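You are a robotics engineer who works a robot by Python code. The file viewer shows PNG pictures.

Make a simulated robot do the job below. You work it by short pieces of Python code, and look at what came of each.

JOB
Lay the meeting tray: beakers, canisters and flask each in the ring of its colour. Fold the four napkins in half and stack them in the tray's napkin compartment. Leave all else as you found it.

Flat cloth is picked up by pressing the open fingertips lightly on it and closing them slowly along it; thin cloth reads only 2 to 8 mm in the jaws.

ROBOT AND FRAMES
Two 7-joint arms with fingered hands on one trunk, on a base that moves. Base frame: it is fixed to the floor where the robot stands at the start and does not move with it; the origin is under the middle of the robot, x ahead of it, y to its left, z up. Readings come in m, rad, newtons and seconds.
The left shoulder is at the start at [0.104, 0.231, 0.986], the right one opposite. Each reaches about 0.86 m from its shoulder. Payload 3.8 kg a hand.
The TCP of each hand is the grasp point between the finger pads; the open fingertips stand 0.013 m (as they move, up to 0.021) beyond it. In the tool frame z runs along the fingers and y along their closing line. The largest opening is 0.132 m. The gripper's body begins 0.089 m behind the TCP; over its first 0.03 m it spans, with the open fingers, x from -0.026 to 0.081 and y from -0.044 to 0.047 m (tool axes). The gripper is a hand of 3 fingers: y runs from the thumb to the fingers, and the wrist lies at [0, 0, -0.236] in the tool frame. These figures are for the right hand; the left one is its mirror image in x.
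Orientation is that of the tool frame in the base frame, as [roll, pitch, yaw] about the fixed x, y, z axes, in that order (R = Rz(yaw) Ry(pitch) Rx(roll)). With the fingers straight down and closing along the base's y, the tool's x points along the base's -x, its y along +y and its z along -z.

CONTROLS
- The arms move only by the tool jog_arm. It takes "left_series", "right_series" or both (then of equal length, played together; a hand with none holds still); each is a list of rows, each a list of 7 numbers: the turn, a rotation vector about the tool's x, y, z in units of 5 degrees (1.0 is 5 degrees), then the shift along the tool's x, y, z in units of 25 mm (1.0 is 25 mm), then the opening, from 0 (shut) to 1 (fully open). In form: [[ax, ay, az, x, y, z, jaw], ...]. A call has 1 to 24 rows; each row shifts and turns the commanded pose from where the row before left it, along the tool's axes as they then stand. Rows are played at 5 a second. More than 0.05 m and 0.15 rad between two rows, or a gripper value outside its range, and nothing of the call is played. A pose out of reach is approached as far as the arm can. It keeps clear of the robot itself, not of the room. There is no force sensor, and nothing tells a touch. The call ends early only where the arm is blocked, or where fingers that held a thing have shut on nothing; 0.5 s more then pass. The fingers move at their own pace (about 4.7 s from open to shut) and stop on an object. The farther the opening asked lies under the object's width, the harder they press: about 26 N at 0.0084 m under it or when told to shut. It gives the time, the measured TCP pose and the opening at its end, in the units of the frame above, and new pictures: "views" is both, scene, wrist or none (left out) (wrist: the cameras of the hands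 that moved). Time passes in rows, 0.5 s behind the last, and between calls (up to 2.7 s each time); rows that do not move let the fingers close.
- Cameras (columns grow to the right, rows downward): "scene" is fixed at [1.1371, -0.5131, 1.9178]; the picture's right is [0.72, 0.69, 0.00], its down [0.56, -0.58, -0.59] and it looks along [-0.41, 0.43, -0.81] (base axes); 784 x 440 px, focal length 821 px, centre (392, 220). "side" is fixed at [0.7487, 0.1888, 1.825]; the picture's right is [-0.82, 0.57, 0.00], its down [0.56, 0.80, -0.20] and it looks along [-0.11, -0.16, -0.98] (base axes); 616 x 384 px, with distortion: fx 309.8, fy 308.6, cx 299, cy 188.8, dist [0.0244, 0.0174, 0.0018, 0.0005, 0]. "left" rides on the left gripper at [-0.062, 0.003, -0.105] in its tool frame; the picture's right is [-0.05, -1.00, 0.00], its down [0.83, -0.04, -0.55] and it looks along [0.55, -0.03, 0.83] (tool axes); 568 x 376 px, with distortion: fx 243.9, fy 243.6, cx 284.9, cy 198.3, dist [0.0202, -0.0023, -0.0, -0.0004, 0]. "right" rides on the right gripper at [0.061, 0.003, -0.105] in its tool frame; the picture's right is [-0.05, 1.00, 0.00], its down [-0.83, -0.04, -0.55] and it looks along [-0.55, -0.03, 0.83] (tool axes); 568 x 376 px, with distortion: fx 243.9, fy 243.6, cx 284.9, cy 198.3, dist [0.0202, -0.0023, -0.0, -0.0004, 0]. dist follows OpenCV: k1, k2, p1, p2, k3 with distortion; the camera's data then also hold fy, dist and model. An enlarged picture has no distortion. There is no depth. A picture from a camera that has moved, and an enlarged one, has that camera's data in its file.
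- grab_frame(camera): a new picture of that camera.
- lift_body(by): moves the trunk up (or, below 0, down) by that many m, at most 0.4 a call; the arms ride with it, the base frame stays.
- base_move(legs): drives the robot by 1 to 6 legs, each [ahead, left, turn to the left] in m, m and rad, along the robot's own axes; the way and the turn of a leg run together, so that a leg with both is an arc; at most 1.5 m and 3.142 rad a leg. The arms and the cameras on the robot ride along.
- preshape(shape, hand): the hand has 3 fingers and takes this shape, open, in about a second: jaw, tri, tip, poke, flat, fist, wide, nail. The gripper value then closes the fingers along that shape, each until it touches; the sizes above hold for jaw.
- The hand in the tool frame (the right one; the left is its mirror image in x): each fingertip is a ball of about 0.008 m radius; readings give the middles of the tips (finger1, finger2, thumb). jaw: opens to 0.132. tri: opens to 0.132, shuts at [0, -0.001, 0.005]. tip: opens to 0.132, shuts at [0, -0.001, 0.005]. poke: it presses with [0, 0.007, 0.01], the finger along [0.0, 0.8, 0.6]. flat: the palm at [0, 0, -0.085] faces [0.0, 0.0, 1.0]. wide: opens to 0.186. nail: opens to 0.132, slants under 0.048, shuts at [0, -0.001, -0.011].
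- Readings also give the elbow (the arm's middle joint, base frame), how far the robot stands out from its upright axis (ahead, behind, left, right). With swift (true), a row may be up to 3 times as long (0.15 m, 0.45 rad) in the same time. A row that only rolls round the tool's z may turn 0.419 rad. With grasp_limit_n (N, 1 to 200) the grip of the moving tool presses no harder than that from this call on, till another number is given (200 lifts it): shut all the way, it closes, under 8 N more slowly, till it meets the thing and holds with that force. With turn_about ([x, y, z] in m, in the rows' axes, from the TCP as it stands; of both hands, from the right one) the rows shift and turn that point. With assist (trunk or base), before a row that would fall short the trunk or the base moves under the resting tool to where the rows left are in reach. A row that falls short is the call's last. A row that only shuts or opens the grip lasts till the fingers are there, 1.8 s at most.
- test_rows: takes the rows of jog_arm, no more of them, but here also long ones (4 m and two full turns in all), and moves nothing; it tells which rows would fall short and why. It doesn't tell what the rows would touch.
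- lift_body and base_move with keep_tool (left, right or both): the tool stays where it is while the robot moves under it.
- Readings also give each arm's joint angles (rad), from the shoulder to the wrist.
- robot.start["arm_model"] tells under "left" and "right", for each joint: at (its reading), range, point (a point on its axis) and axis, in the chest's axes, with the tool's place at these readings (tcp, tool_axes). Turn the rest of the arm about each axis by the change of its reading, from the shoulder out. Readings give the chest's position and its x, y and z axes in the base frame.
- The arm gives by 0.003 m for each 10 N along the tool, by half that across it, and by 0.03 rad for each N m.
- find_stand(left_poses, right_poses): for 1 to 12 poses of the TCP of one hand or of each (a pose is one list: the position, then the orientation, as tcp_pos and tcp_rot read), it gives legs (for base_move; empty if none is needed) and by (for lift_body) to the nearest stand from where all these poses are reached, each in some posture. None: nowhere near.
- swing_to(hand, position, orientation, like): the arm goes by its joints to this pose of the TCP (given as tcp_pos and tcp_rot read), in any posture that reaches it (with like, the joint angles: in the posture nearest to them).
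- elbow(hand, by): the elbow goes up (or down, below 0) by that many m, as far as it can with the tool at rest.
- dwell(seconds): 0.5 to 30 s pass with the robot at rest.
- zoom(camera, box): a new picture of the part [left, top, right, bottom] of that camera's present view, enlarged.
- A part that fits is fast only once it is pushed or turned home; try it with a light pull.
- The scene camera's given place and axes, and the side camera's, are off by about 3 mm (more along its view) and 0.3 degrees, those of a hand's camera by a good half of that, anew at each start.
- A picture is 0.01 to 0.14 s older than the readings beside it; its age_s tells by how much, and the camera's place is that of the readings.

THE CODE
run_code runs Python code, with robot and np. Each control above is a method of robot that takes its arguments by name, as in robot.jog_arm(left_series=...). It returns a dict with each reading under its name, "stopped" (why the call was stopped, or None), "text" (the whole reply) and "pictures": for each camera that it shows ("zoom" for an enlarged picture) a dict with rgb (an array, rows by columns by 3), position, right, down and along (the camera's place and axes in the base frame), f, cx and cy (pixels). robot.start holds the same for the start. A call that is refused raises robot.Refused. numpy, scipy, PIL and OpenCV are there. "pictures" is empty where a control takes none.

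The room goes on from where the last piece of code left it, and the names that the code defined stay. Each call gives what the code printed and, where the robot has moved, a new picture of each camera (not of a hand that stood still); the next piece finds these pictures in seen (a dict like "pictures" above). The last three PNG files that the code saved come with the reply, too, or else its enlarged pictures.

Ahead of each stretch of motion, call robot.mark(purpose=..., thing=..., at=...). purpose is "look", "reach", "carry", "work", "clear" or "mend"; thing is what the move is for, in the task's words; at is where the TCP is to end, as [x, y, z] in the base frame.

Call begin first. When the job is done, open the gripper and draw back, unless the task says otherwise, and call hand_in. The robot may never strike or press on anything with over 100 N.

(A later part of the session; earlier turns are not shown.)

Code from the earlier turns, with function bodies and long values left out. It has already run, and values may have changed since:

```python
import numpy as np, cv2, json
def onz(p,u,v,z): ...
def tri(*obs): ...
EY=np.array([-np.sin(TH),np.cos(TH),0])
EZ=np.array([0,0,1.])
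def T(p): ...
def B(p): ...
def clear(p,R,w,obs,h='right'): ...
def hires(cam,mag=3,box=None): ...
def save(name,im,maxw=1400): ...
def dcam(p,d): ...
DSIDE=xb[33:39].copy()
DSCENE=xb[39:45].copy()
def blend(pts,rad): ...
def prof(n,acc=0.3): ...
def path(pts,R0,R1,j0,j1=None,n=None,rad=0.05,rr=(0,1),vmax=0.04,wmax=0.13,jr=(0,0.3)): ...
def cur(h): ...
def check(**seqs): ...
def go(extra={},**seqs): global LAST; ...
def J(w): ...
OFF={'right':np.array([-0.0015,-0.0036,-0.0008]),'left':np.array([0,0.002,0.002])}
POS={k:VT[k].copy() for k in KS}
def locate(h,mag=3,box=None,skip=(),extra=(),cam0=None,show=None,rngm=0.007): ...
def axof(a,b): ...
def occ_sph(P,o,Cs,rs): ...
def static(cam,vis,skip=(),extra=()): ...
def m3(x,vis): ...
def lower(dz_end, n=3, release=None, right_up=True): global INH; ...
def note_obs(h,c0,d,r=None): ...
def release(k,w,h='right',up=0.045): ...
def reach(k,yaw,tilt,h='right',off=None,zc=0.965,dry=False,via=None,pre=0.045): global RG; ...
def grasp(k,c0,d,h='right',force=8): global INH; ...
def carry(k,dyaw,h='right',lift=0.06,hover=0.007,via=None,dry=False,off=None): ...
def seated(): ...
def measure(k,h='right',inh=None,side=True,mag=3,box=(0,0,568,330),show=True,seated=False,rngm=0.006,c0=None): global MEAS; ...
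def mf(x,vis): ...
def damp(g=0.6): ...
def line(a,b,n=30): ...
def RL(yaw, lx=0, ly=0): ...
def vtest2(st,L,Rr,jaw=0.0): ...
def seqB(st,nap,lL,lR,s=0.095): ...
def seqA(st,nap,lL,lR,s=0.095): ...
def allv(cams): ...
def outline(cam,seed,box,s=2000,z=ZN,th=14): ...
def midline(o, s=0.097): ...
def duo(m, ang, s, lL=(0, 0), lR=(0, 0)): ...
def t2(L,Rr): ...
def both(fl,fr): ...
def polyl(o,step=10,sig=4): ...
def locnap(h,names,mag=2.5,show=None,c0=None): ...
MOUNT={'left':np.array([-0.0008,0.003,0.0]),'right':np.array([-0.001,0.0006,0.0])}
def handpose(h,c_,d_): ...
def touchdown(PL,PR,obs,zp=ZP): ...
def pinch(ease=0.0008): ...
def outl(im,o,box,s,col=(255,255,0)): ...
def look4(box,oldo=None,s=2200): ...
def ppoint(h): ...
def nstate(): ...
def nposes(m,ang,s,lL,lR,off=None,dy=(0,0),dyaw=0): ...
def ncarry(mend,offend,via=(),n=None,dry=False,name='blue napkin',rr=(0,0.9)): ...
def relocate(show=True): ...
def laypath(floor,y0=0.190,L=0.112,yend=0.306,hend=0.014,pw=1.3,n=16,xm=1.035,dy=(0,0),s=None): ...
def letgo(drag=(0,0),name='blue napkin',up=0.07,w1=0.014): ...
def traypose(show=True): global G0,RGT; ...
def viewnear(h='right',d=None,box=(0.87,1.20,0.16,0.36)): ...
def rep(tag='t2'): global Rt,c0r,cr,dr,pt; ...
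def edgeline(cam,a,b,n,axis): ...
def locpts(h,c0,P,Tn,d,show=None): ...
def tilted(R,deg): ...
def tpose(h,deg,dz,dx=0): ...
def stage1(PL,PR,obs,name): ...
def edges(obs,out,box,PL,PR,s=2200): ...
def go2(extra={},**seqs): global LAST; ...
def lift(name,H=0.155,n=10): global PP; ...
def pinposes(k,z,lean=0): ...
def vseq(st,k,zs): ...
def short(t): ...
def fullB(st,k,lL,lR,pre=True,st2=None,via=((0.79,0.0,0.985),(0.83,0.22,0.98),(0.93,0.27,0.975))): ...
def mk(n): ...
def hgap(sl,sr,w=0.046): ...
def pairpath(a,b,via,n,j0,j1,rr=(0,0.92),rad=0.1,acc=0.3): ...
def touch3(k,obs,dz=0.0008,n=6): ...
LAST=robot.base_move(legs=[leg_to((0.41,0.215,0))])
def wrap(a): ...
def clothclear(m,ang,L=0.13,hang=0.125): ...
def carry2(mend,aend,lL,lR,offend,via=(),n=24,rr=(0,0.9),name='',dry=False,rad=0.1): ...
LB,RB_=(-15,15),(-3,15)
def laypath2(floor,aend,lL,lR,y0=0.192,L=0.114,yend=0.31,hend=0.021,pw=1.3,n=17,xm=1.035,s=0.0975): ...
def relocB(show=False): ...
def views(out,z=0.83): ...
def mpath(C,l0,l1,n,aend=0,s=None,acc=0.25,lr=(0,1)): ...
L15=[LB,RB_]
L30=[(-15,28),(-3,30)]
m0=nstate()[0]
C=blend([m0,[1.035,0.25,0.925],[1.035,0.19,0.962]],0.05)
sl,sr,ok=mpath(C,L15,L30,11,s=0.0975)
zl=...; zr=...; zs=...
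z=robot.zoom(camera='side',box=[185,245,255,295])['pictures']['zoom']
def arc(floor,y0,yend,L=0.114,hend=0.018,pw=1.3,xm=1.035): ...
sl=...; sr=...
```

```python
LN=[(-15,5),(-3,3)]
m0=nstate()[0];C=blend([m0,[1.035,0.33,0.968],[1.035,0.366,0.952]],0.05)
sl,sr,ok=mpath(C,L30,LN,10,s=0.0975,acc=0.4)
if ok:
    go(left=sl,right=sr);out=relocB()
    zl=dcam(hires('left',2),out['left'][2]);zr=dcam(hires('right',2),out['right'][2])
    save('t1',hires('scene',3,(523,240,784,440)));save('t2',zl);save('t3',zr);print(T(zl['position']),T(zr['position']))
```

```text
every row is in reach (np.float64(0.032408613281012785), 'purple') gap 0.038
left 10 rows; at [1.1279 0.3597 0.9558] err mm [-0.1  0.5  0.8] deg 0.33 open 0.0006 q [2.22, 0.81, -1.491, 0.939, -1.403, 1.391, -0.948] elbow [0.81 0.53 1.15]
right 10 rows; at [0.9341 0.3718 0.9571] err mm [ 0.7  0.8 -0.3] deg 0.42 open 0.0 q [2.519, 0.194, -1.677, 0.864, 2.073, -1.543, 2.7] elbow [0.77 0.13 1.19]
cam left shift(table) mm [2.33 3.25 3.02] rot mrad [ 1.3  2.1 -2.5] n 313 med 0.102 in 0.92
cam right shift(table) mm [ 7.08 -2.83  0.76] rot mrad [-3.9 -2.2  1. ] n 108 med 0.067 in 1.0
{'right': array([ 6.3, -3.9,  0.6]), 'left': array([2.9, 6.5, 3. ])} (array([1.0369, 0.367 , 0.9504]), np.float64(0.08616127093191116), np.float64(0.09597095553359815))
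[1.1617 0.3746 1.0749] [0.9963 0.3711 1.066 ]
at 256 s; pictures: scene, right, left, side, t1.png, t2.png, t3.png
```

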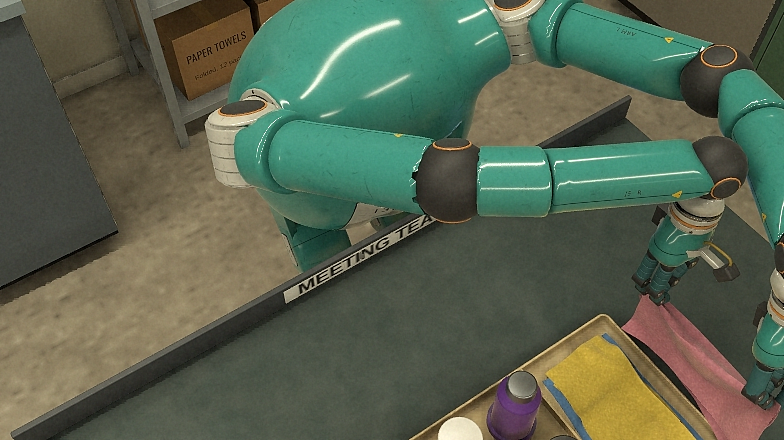

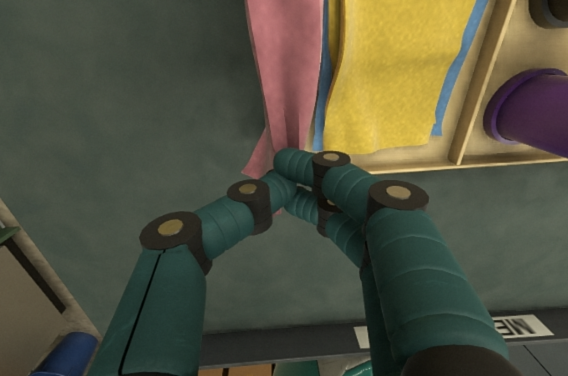

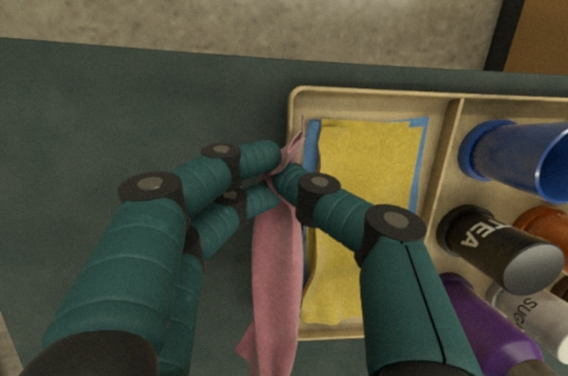

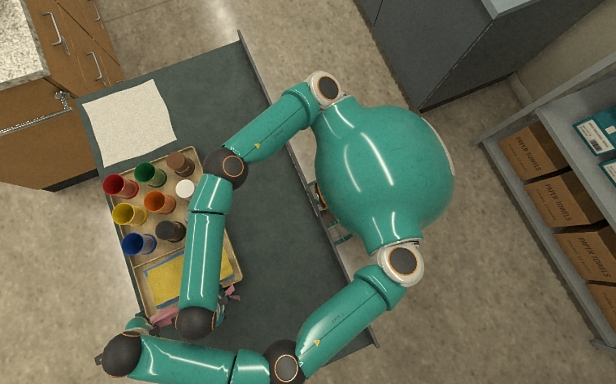

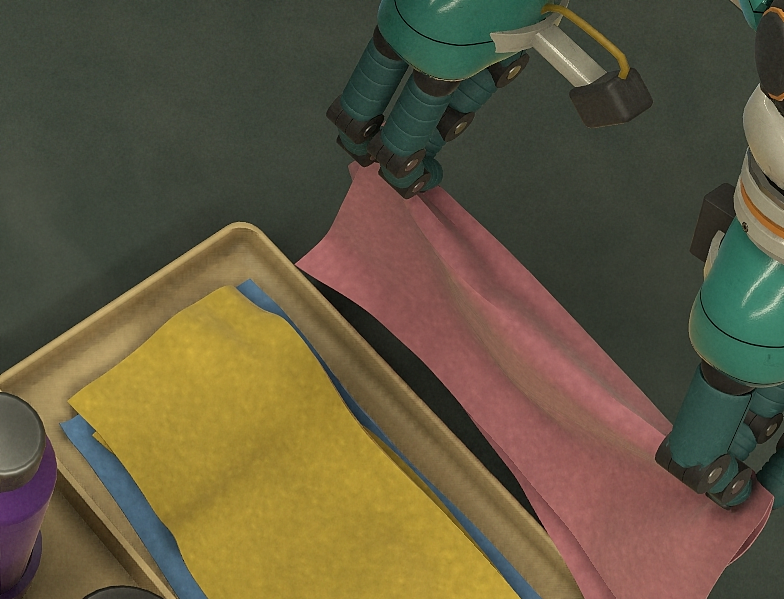

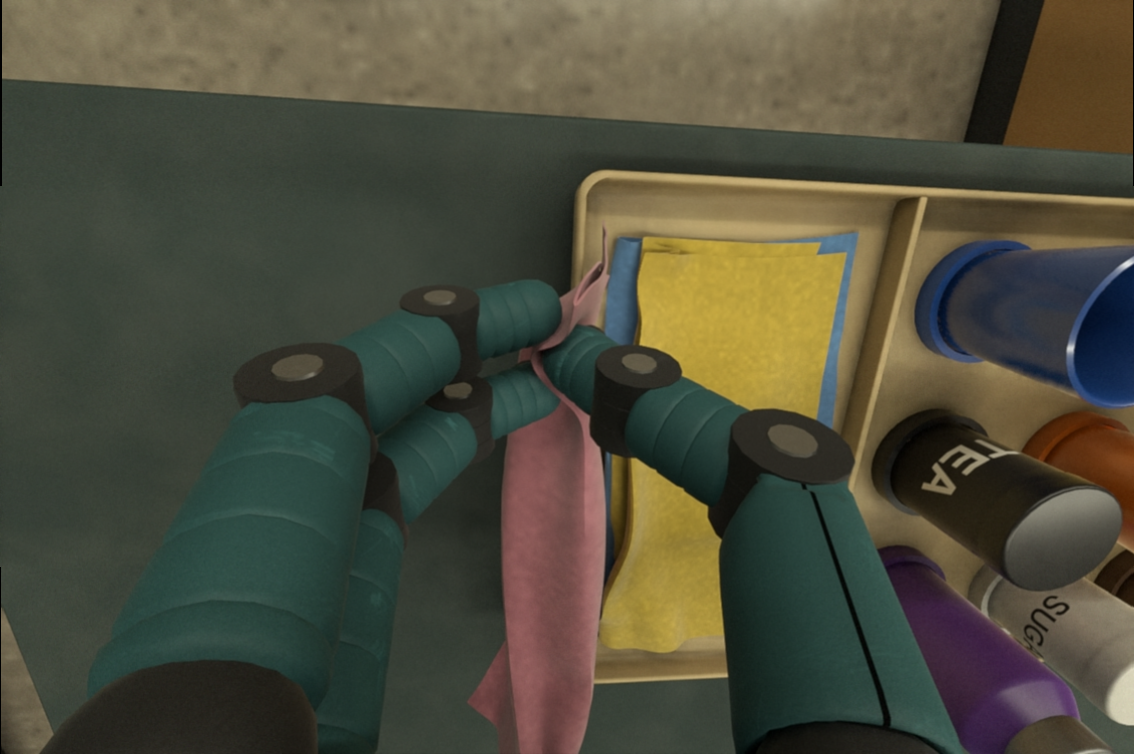

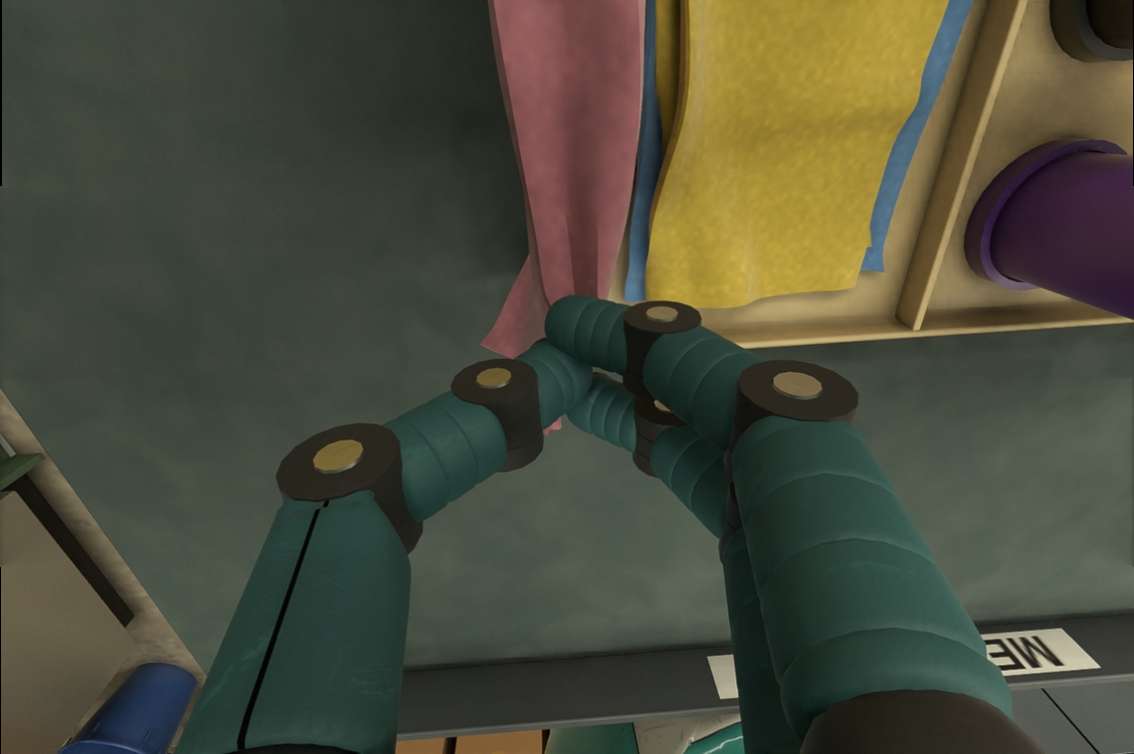

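```python
m0=nstate()[0];C=blend([m0,[1.035,0.396,0.956],[1.035,0.392,0.933]],0.015)
sl,sr,ok=mpath(C,LN,LN,5,s=0.0975,acc=0.4)
if ok:
    go(left=sl,right=sr)
    save('t1',hires('scene',3,(523,240,784,440)));save('t2',hires('left',2))
```

```text
every row is in reach (np.float64(0.18989636102185917), 'purple') gap 0.039
left 5 rows; at [1.1276 0.3841 0.9367] err mm [ 0.  -0.4 -1.1] deg 0.29 open 0.0006 q [2.176, 0.867, -1.487, 0.986, -1.408, 1.36, -0.967] elbow [0.81 0.55 1.14]
right 5 rows; at [0.9311 0.3971 0.94  ] err mm [ 0.3  0.1 -0.3] deg 0.49 open 0.0 q [2.487, 0.089, -1.665, 0.73, 2.058, -1.553, 2.684] elbow [0.76 0.15 1.17]
at 258 s; pictures: scene, right, left, side, t1.png, t2.png
```

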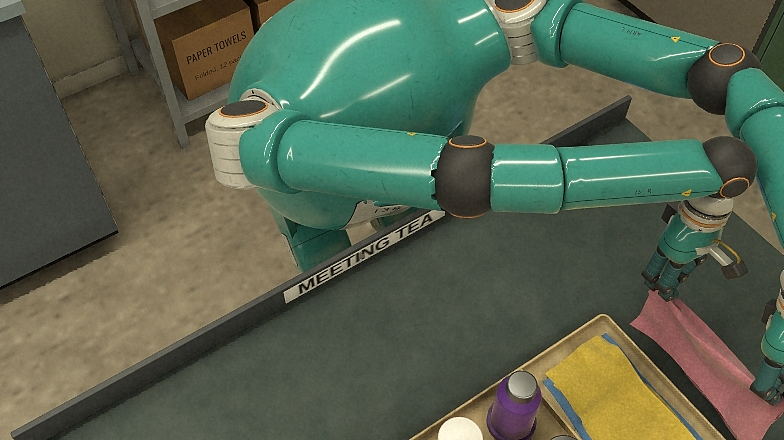

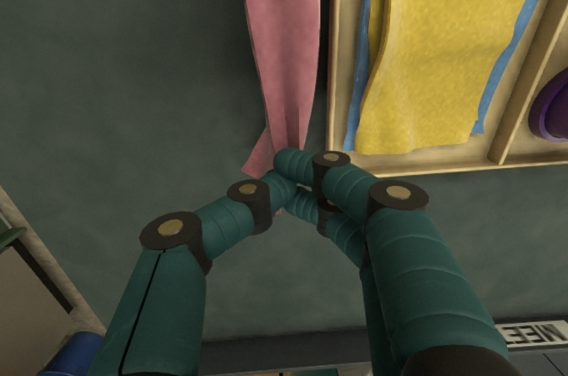

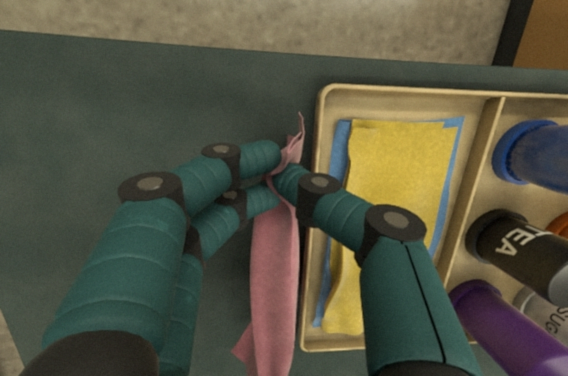

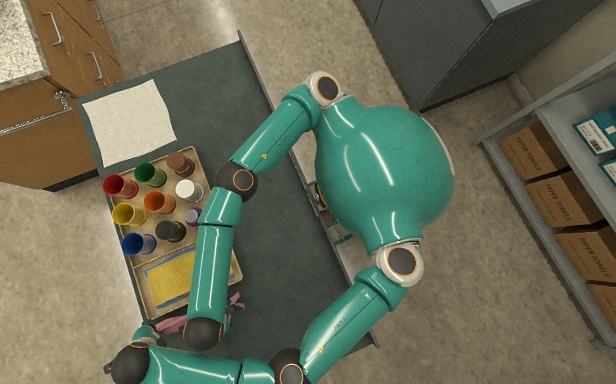

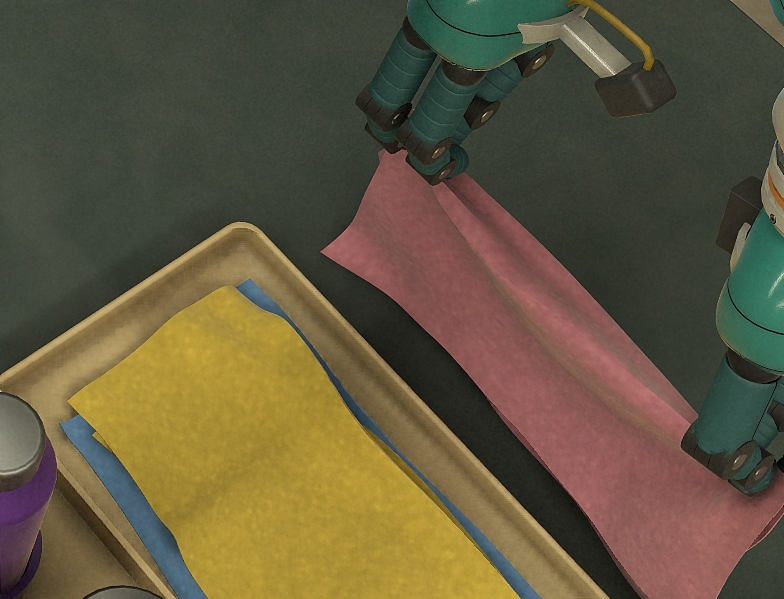

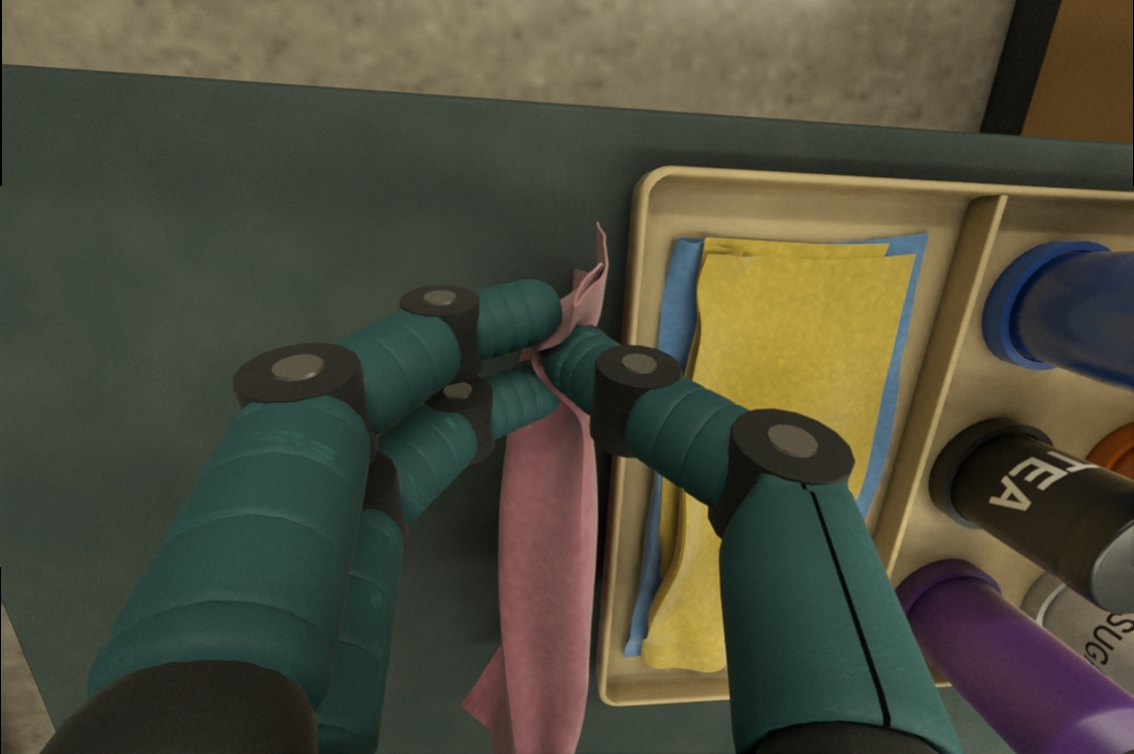

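```python
def drawin(lean,yend=0.219,zend=0.845,n=15,xm=1.035):
    m0=nstate()[0];C=blend([m0,[xm,0.365,0.921],[xm,0.31,0.915],[xm,0.25,0.882],[xm,yend,zend]],0.04)
    return mpath(C,lean,lean,n,s=0.0975,acc=0.25)
sl,sr,ok=drawin(LN)
if ok:
    robot.mark(purpose='carry',thing='pink napkin',at=sr[-1][0].tolist())
    go(left=sl,right=sr);out=relocB();views(out)
```

```text
every row is in reach (np.float64(0.02059909397645289), 'purple') gap 0.04
left 15 rows; at [1.128  0.2117 0.8506] err mm [0.5 0.1 0.8] deg 0.19 open 0.0006 q [2.122, 0.384, -1.51, 0.632, -1.475, 1.255, -0.848] elbow [0.82 0.4  1.09]
right 15 rows; at [0.9304 0.2233 0.8534] err mm [-0.4 -0.7  1.1] deg 0.38 open 0.0 q [2.388, 0.639, -1.831, 1.536, 1.929, -1.234, 2.833] elbow [ 0.8  -0.02  1.19]
cam left shift(table) mm [2.67 2.83 4.92] rot mrad [ 5.9 -5.  -1.9] n 163 med 0.09 in 0.96
cam right shift(table) mm [ 6.4  -3.19 -0.67] rot mrad [-7.1 -3.4 -0.7] n 91 med 0.062 in 0.93
{'right': array([ 5.8, -4.5, -0.9]), 'left': array([4. , 6.6, 4.7])} (array([1.0353, 0.2185, 0.846 ]), np.float64(0.41958851301619116), np.float64(0.09881466496177231))
at 261 s; pictures: scene, right, left, side, t1.png, t2.png, t3.png
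```

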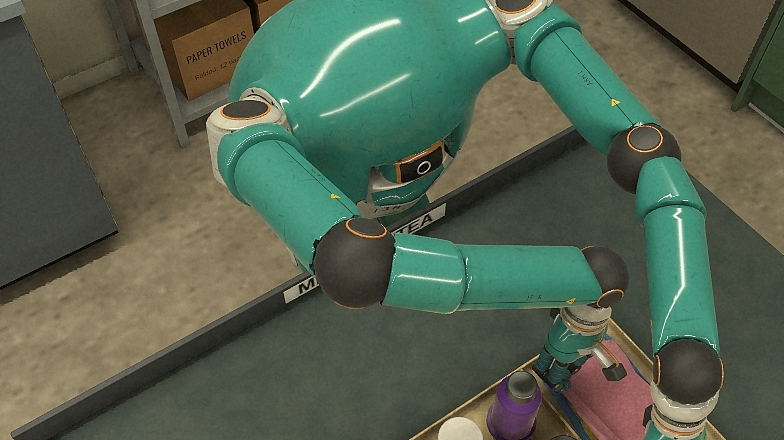

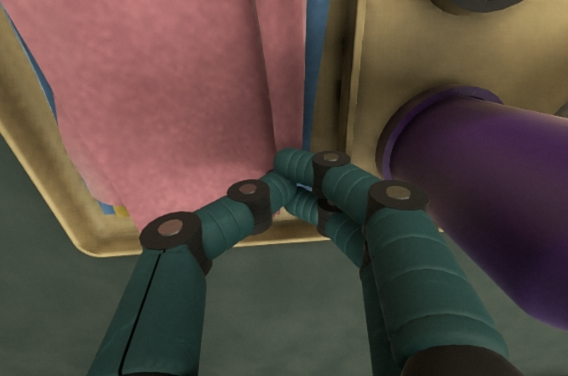

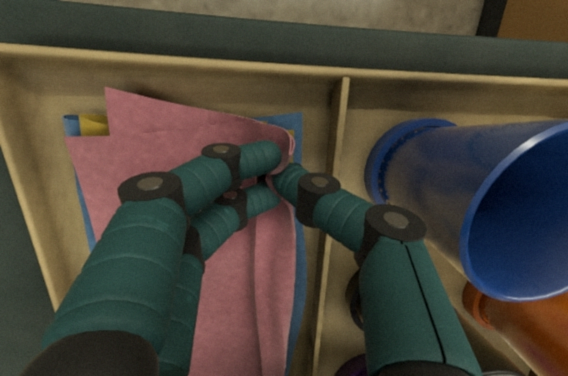

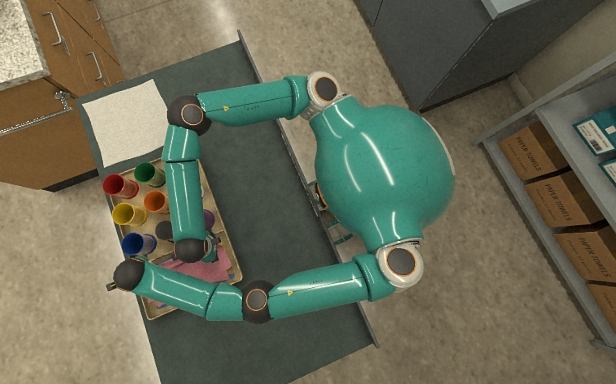

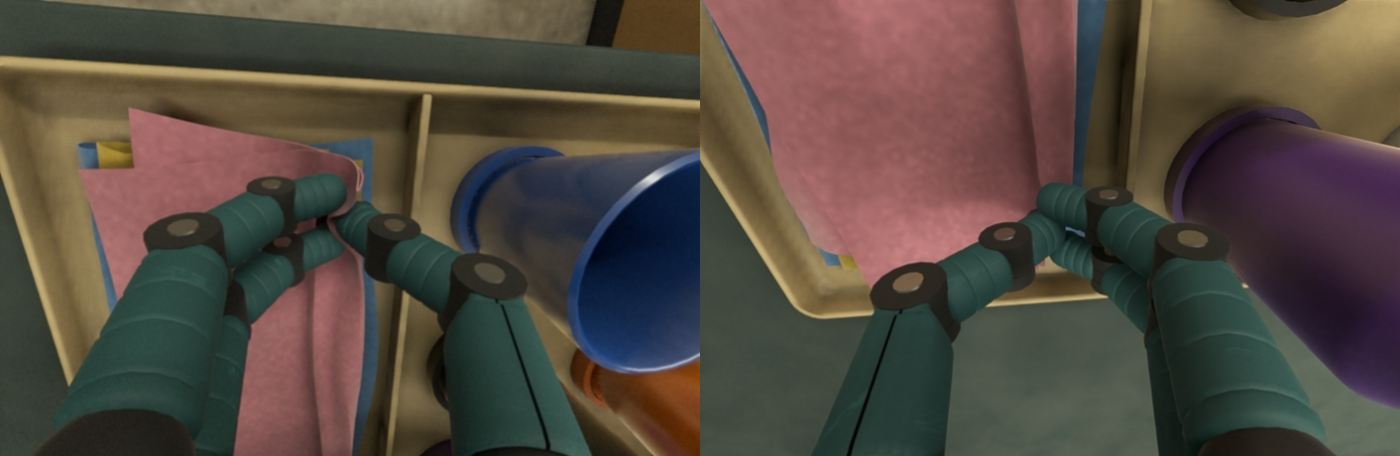

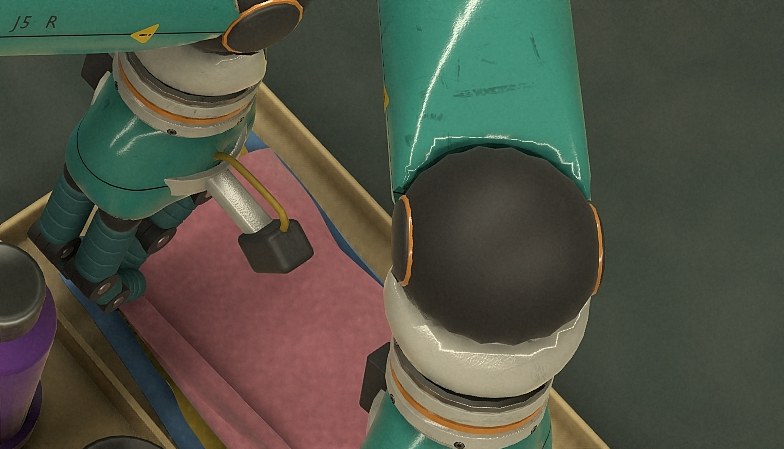

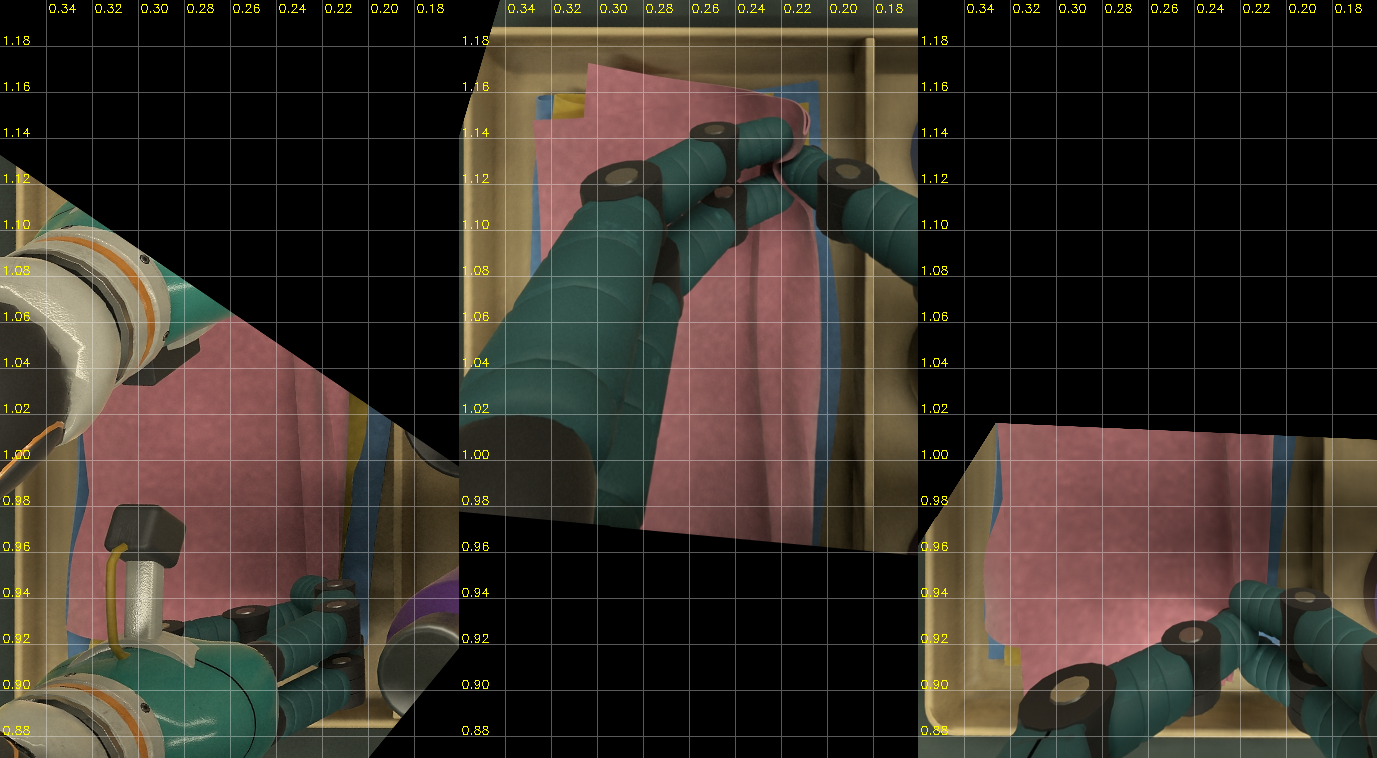

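```python
def letgoB(name):
    sq={}
    for h in('left','right'):
        p,R=cur(h)
        sq[h]=[(p+EY*dy+EZ*dz,R,J(w)) for dy,dz,w in((0,0,0.012),(-0.002,0.004,0.017),(-0.002,0.012,0.021),(0.001,0.026,0.025),(0.010,0.046,0.030),(0.022,0.066,0.035),(0.030,0.078,0.038))]
    t=check(**sq);cl=min((clear(pp+OFF[h],RR_,jj*0.132,POS,h) for h in sq for pp,RR_,jj in sq[h]),key=lambda x:x[0]);print(t,cl)
    if 'every row' in t and cl[0]>0.008:
        robot.mark(purpose='clear',thing=name,at=sq['right'][-1][0].tolist());go(**sq)
letgoB('pink napkin')
out=relocB();views(out,0.833)
```

```text
every row is in reach (np.float64(0.016130177911860936), 'purple')
left 7 rows; at [1.1278 0.2411 0.929 ] err mm [-0.2 -0.6  0.4] deg 0.11 open 0.0371 q [2.22, 0.497, -1.475, 0.703, -1.442, 1.368, -0.871] elbow [0.82 0.43 1.13]
right 7 rows; at [0.9307 0.2532 0.9312] err mm [ 0.3 -0.1 -0.2] deg 0.17 open 0.0369 q [2.48, 0.593, -1.735, 1.408, 2.021, -1.398, 2.793] elbow [0.79 0.   1.21]
cam left shift(table) mm [1.84 3.25 5.17] rot mrad [ 3.7 -4.1 -1.7] n 343 med 0.134 in 0.8
cam right shift(table) mm [ 5.97 -3.2  -0.16] rot mrad [-4.6 -4.6 -0.1] n 152 med 0.064 in 0.96
{'right': array([ 5.5, -4.3, -0.4]), 'left': array([3.1, 6.7, 5. ])} (array([1.0348, 0.2483, 0.9245]), np.float64(0.2611214998708029), np.float64(0.09825098629070704))
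at 264 s; pictures: scene, right, left, side, t1.png, t2.png, t3.png
```

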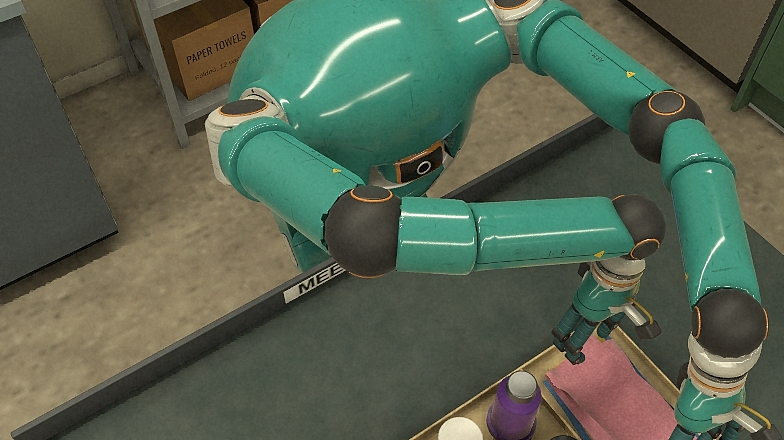

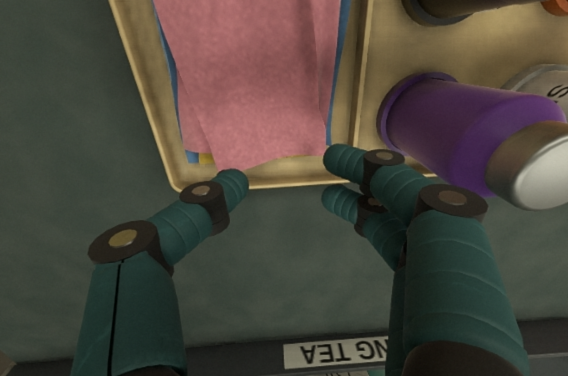

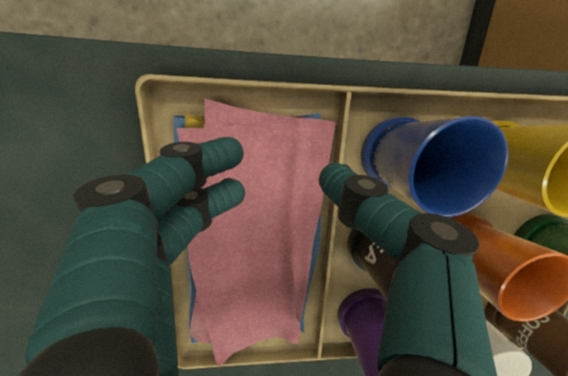

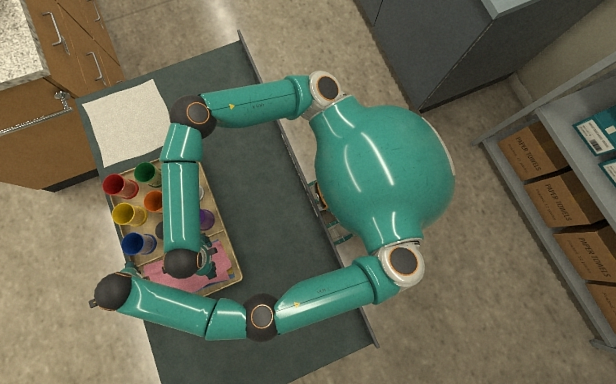

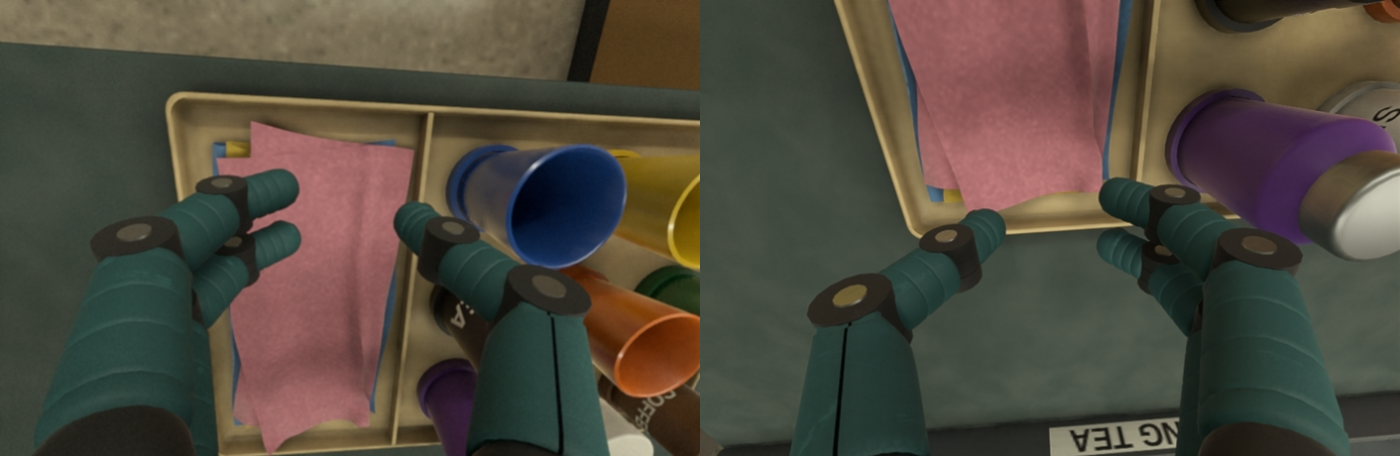

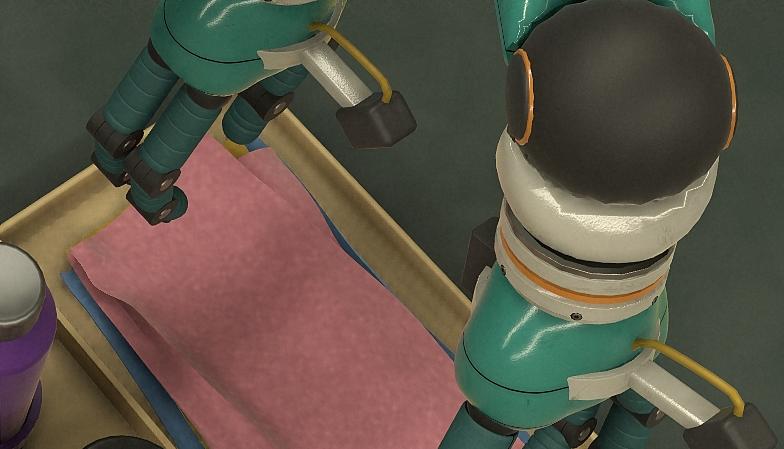

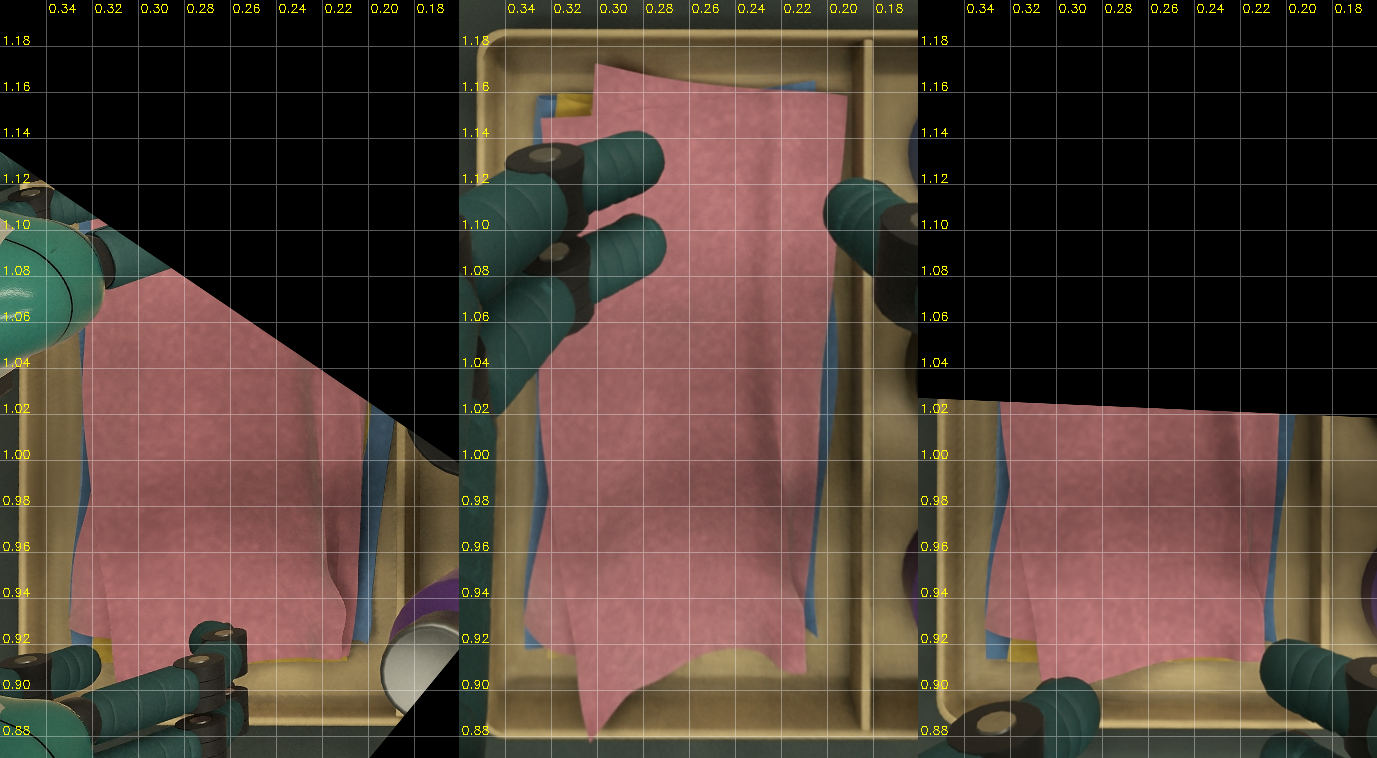

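```python
zl=dcam(hires('left',4,(160,80,350,376)),out['left'][2]);zr=dcam(hires('right',4,(160,60,350,200)),out['right'][2]);zd=dcam(hires('side',6,(130,225,250,325)),DSIDE)
save('t1',zl);save('t2',zr);save('t3',zd);print(zl['rgb'].shape,zr['rgb'].shape,zd['rgb'].shape,T(zl['position']),T(zr['position']),T(zd['position']))
```

```text
(1184, 761, 3) (561, 761, 3) (598, 718, 3) [1.1609 0.2567 1.0505] [0.9927 0.2532 1.0385] [0.6961 0.342  1.8258]
at 264 s; pictures: t1.png, t2.png, t3.png
```

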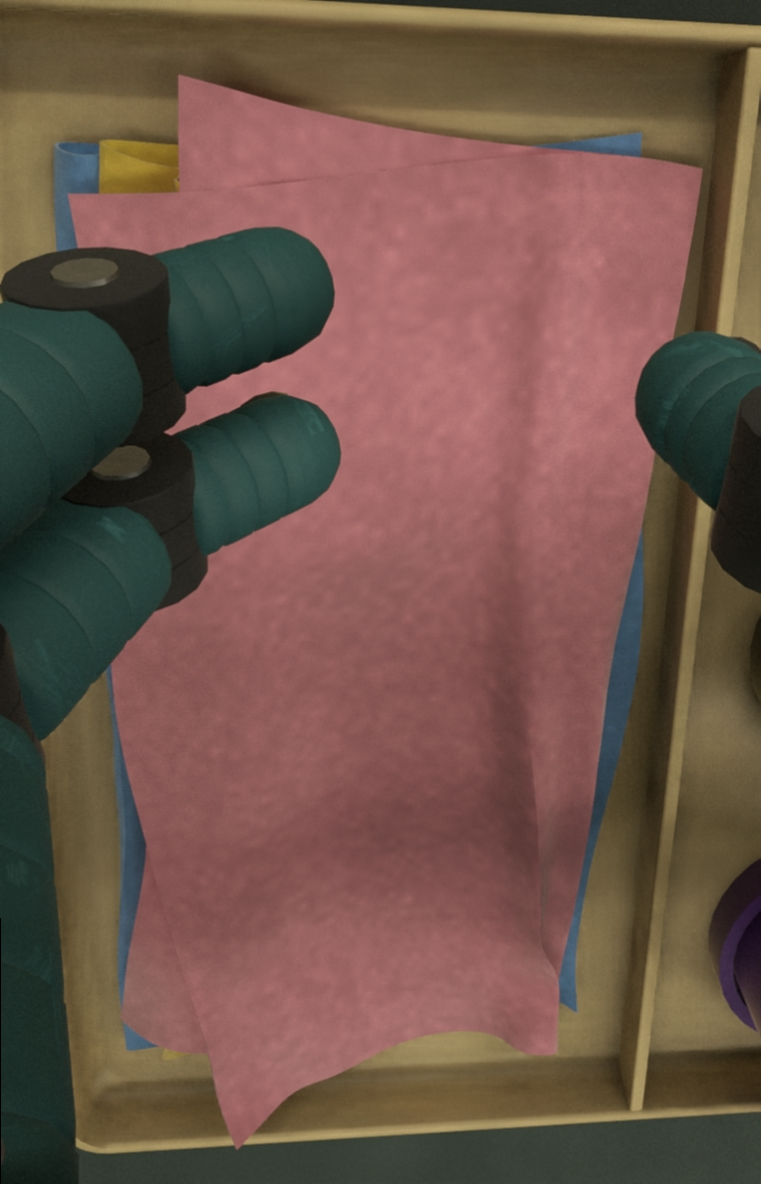

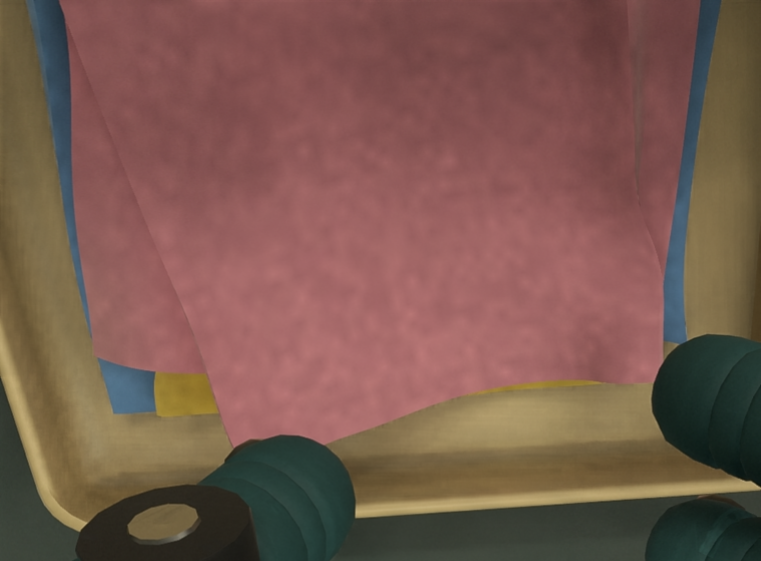

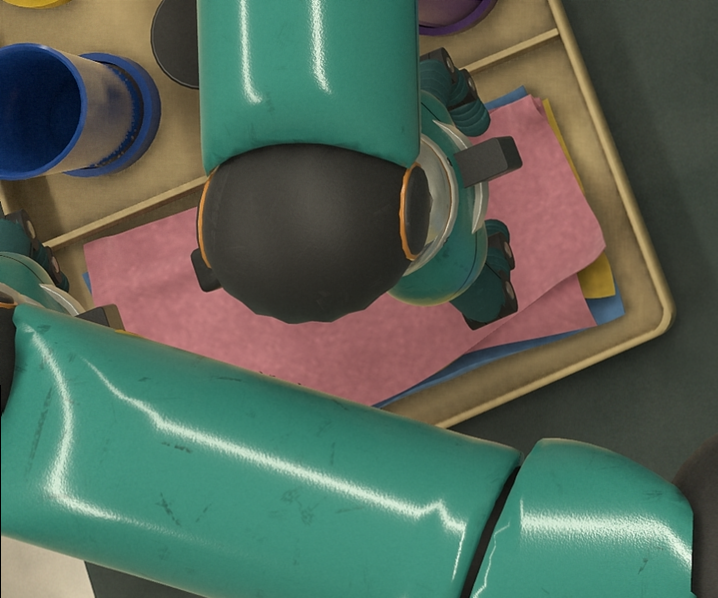

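```python
for n,o in dict(upnear=((zl,238,1149),(zd,605,246)),lownear=((zl,122,1016),(zr,97,357),(zd,596,325)),foldnear=((zl,557,1054),(zd,532,96)),foldfar=((zl,702,169),(zd,84,243)),yelfoldnear=((zr,157,416),(zd,614,296))).items():
    X,e=tri(*o);print(n,T(X),e)
for z in(0.825,0.833,0.841): print(z,'low far',T(onz(zl,179,74,z)),'up far',T(onz(zl,69,194,z)))
```

```text
upnear [0.9029 0.2984 0.8526] [0.0002, 0.0002]
lownear [0.9259 0.3325 0.8292] [0.0005, 0.0006, 0.0003]
foldnear [0.914  0.2107 0.8387] [0.0004, 0.0004]
foldfar [1.1583 0.1887 0.8258] [0.0004, 0.0004]
yelfoldnear [0.9119 0.3223 0.8311] [0.0003, 0.0003]
0.825 low far [1.1731 0.3024 0.825 ] up far [1.1482 0.3268 0.825 ]
0.833 low far [1.1727 0.3007 0.833 ] up far [1.1487 0.3243 0.833 ]
0.841 low far [1.1722 0.2991 0.841 ] up far [1.1491 0.3218 0.841 ]
at 264 s; pictures: none, as the robot has not moved
```

```python
p,R=cur('right');RC=RL(-180,0,20);WC=0.024
tgt=B([0.906,0.304,0.876])-OFF['right']
sq=path([p,p+(tgt-p)*[0.7,0.7,0.35],tgt],R,RC,J(0.038),J(WC),n=7,rad=0.03,jr=(0,0.6))
t=check(right=sq);print(t)
if 'every row' in t:
    robot.mark(purpose='mend',thing='pink napkin',at=(tgt-EZ*0.02).tolist());go(right=sq)
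    OFF['right']=OFF['right']-cur('right')[1]@MOUNT['right']
    c0r,cr,dr=locate('right',2.5,(150,0,568,376),rngm=0.008);pt,Rt=handpose('right',c0r,dr);OFF['right']=pt-cur('right')[0];print('true',T(pt),[T(pt+Rt@np.array(t)) for t in LAST['right_fingertips']])
    zr=dcam(hires('right',4,(170,60,360,230)),dr);zl=dcam(hires('left',6,(165,290,290,376)),out['left'][2]);zs=dcam(hires('scene',6,(535,305,665,395)),DSCENE)
    save('t1',zr);save('t2',zl);save('t3',zs);print(zr['rgb'].shape,zl['rgb'].shape,zs['rgb'].shape)
```

```text
right hand would fall short: row 2, 3, 4, 5, 6, 7 (row 2: the arm would meet the other arm; short by 0.003 m and 0.017 rad; the last pose is in reach with the trunk moved by 0.05 m; with assist the robot looks for a place from which the rows are in reach)
at 264 s; pictures: scene, side
```

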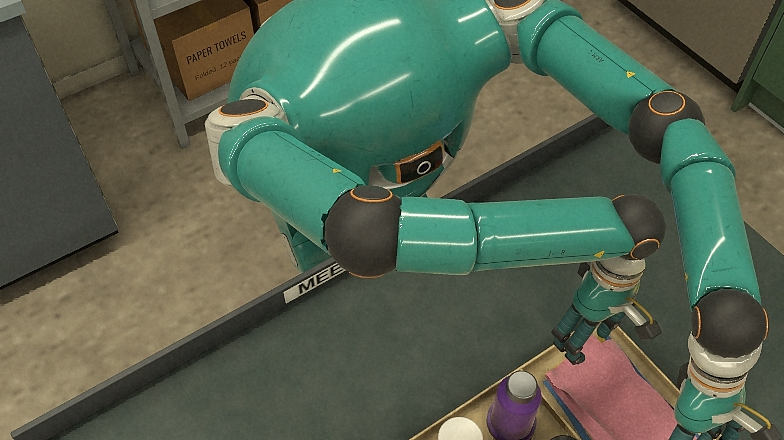

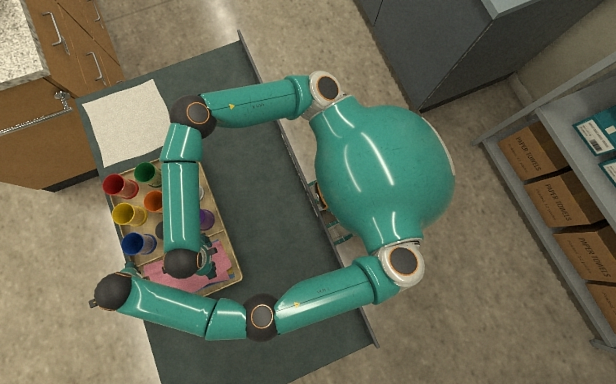

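```python
pl,Rl=cur('left')
for yl in(0.35,0.38,0.41,0.44):
    sl=path([pl,B([1.11,yl,0.95])],Rl,RL(0,-15,15),J(0.038),n=9)
    sr=path([p,p+(tgt-p)*[0.7,0.7,0.35],tgt],R,RC,J(0.038),J(WC),n=9,rad=0.03,jr=(0,0.6))
    tail=[(tgt+B(d),RC,J(WC)) for d in([0,0,-0.02],[0.02,0.035,-0.02])]
    t=check(left=sl+[sl[-1]]*2,right=sr+tail);print(yl,t[:200])
    if 'every row' in t: break
if 'every row' in t:
    robot.mark(purpose='mend',thing='pink napkin',at=(tgt-EZ*0.02).tolist());go(left=sl,right=sr);out=relocB()
    dr=out['right'][2];pt,Rt=handpose('right',out['right'][0],dr);print('true',T(pt),[T(pt+Rt@np.array(t)) for t in LAST['right_fingertips']])
    zr=dcam(hires('right',4,(170,60,360,230)),dr);zl=dcam(hires('left',2.5,(200,60,568,376)),out['left'][2]);zs=dcam(hires('scene',6,(535,305,665,395)),DSCENE)
    save('t1',zr);save('t2',zl);save('t3',zs);print(zr['rgb'].shape,zl['rgb'].shape,zs['rgb'].shape)
```

```text
0.35 every row is in reach
left 9 rows; at [1.1096 0.3504 0.9501] err mm [-0.4  0.4  0.1] deg 0.31 open 0.0372 q [2.136, 0.929, -1.403, 1.114, -1.342, 1.293, -0.908] elbow [0.8  0.57 1.14]
right 9 rows; at [0.9004 0.3081 0.8764] err mm [-0.1 -0.2 -0. ] deg 0.2 open 0.0227 q [2.445, 0.18, -1.82, 1.052, 2.046, -1.602, 2.812] elbow [0.78 0.12 1.17]
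cam left shift(table) mm [2.17 3.85 4.98] rot mrad [ 5.5  2.  -3.5] n 368 med 0.194 in 0.76
cam right shift(table) mm [ 7.24 -2.89  0.27] rot mrad [-2.   1.1  0.3] n 85 med 0.066 in 0.99
{'right': array([ 6.1, -3.7,  0.6]), 'left': array([2.7, 7.5, 4.4])} (array([1.0105, 0.3293, 0.9081]), np.float64(15.173281858566794), np.float64(0.10767656056668812))
true [0.9065 0.3045 0.877 ] [array([0.9188, 0.2828, 0.8785]), array([0.8943, 0.2841, 0.8786]), array([0.9064, 0.3224, 0.8665])]
(682, 761, 3) (790, 915, 3) (540, 784, 3)
at 266 s; pictures: scene, right, left, side, t1.png, t2.png, t3.png
```

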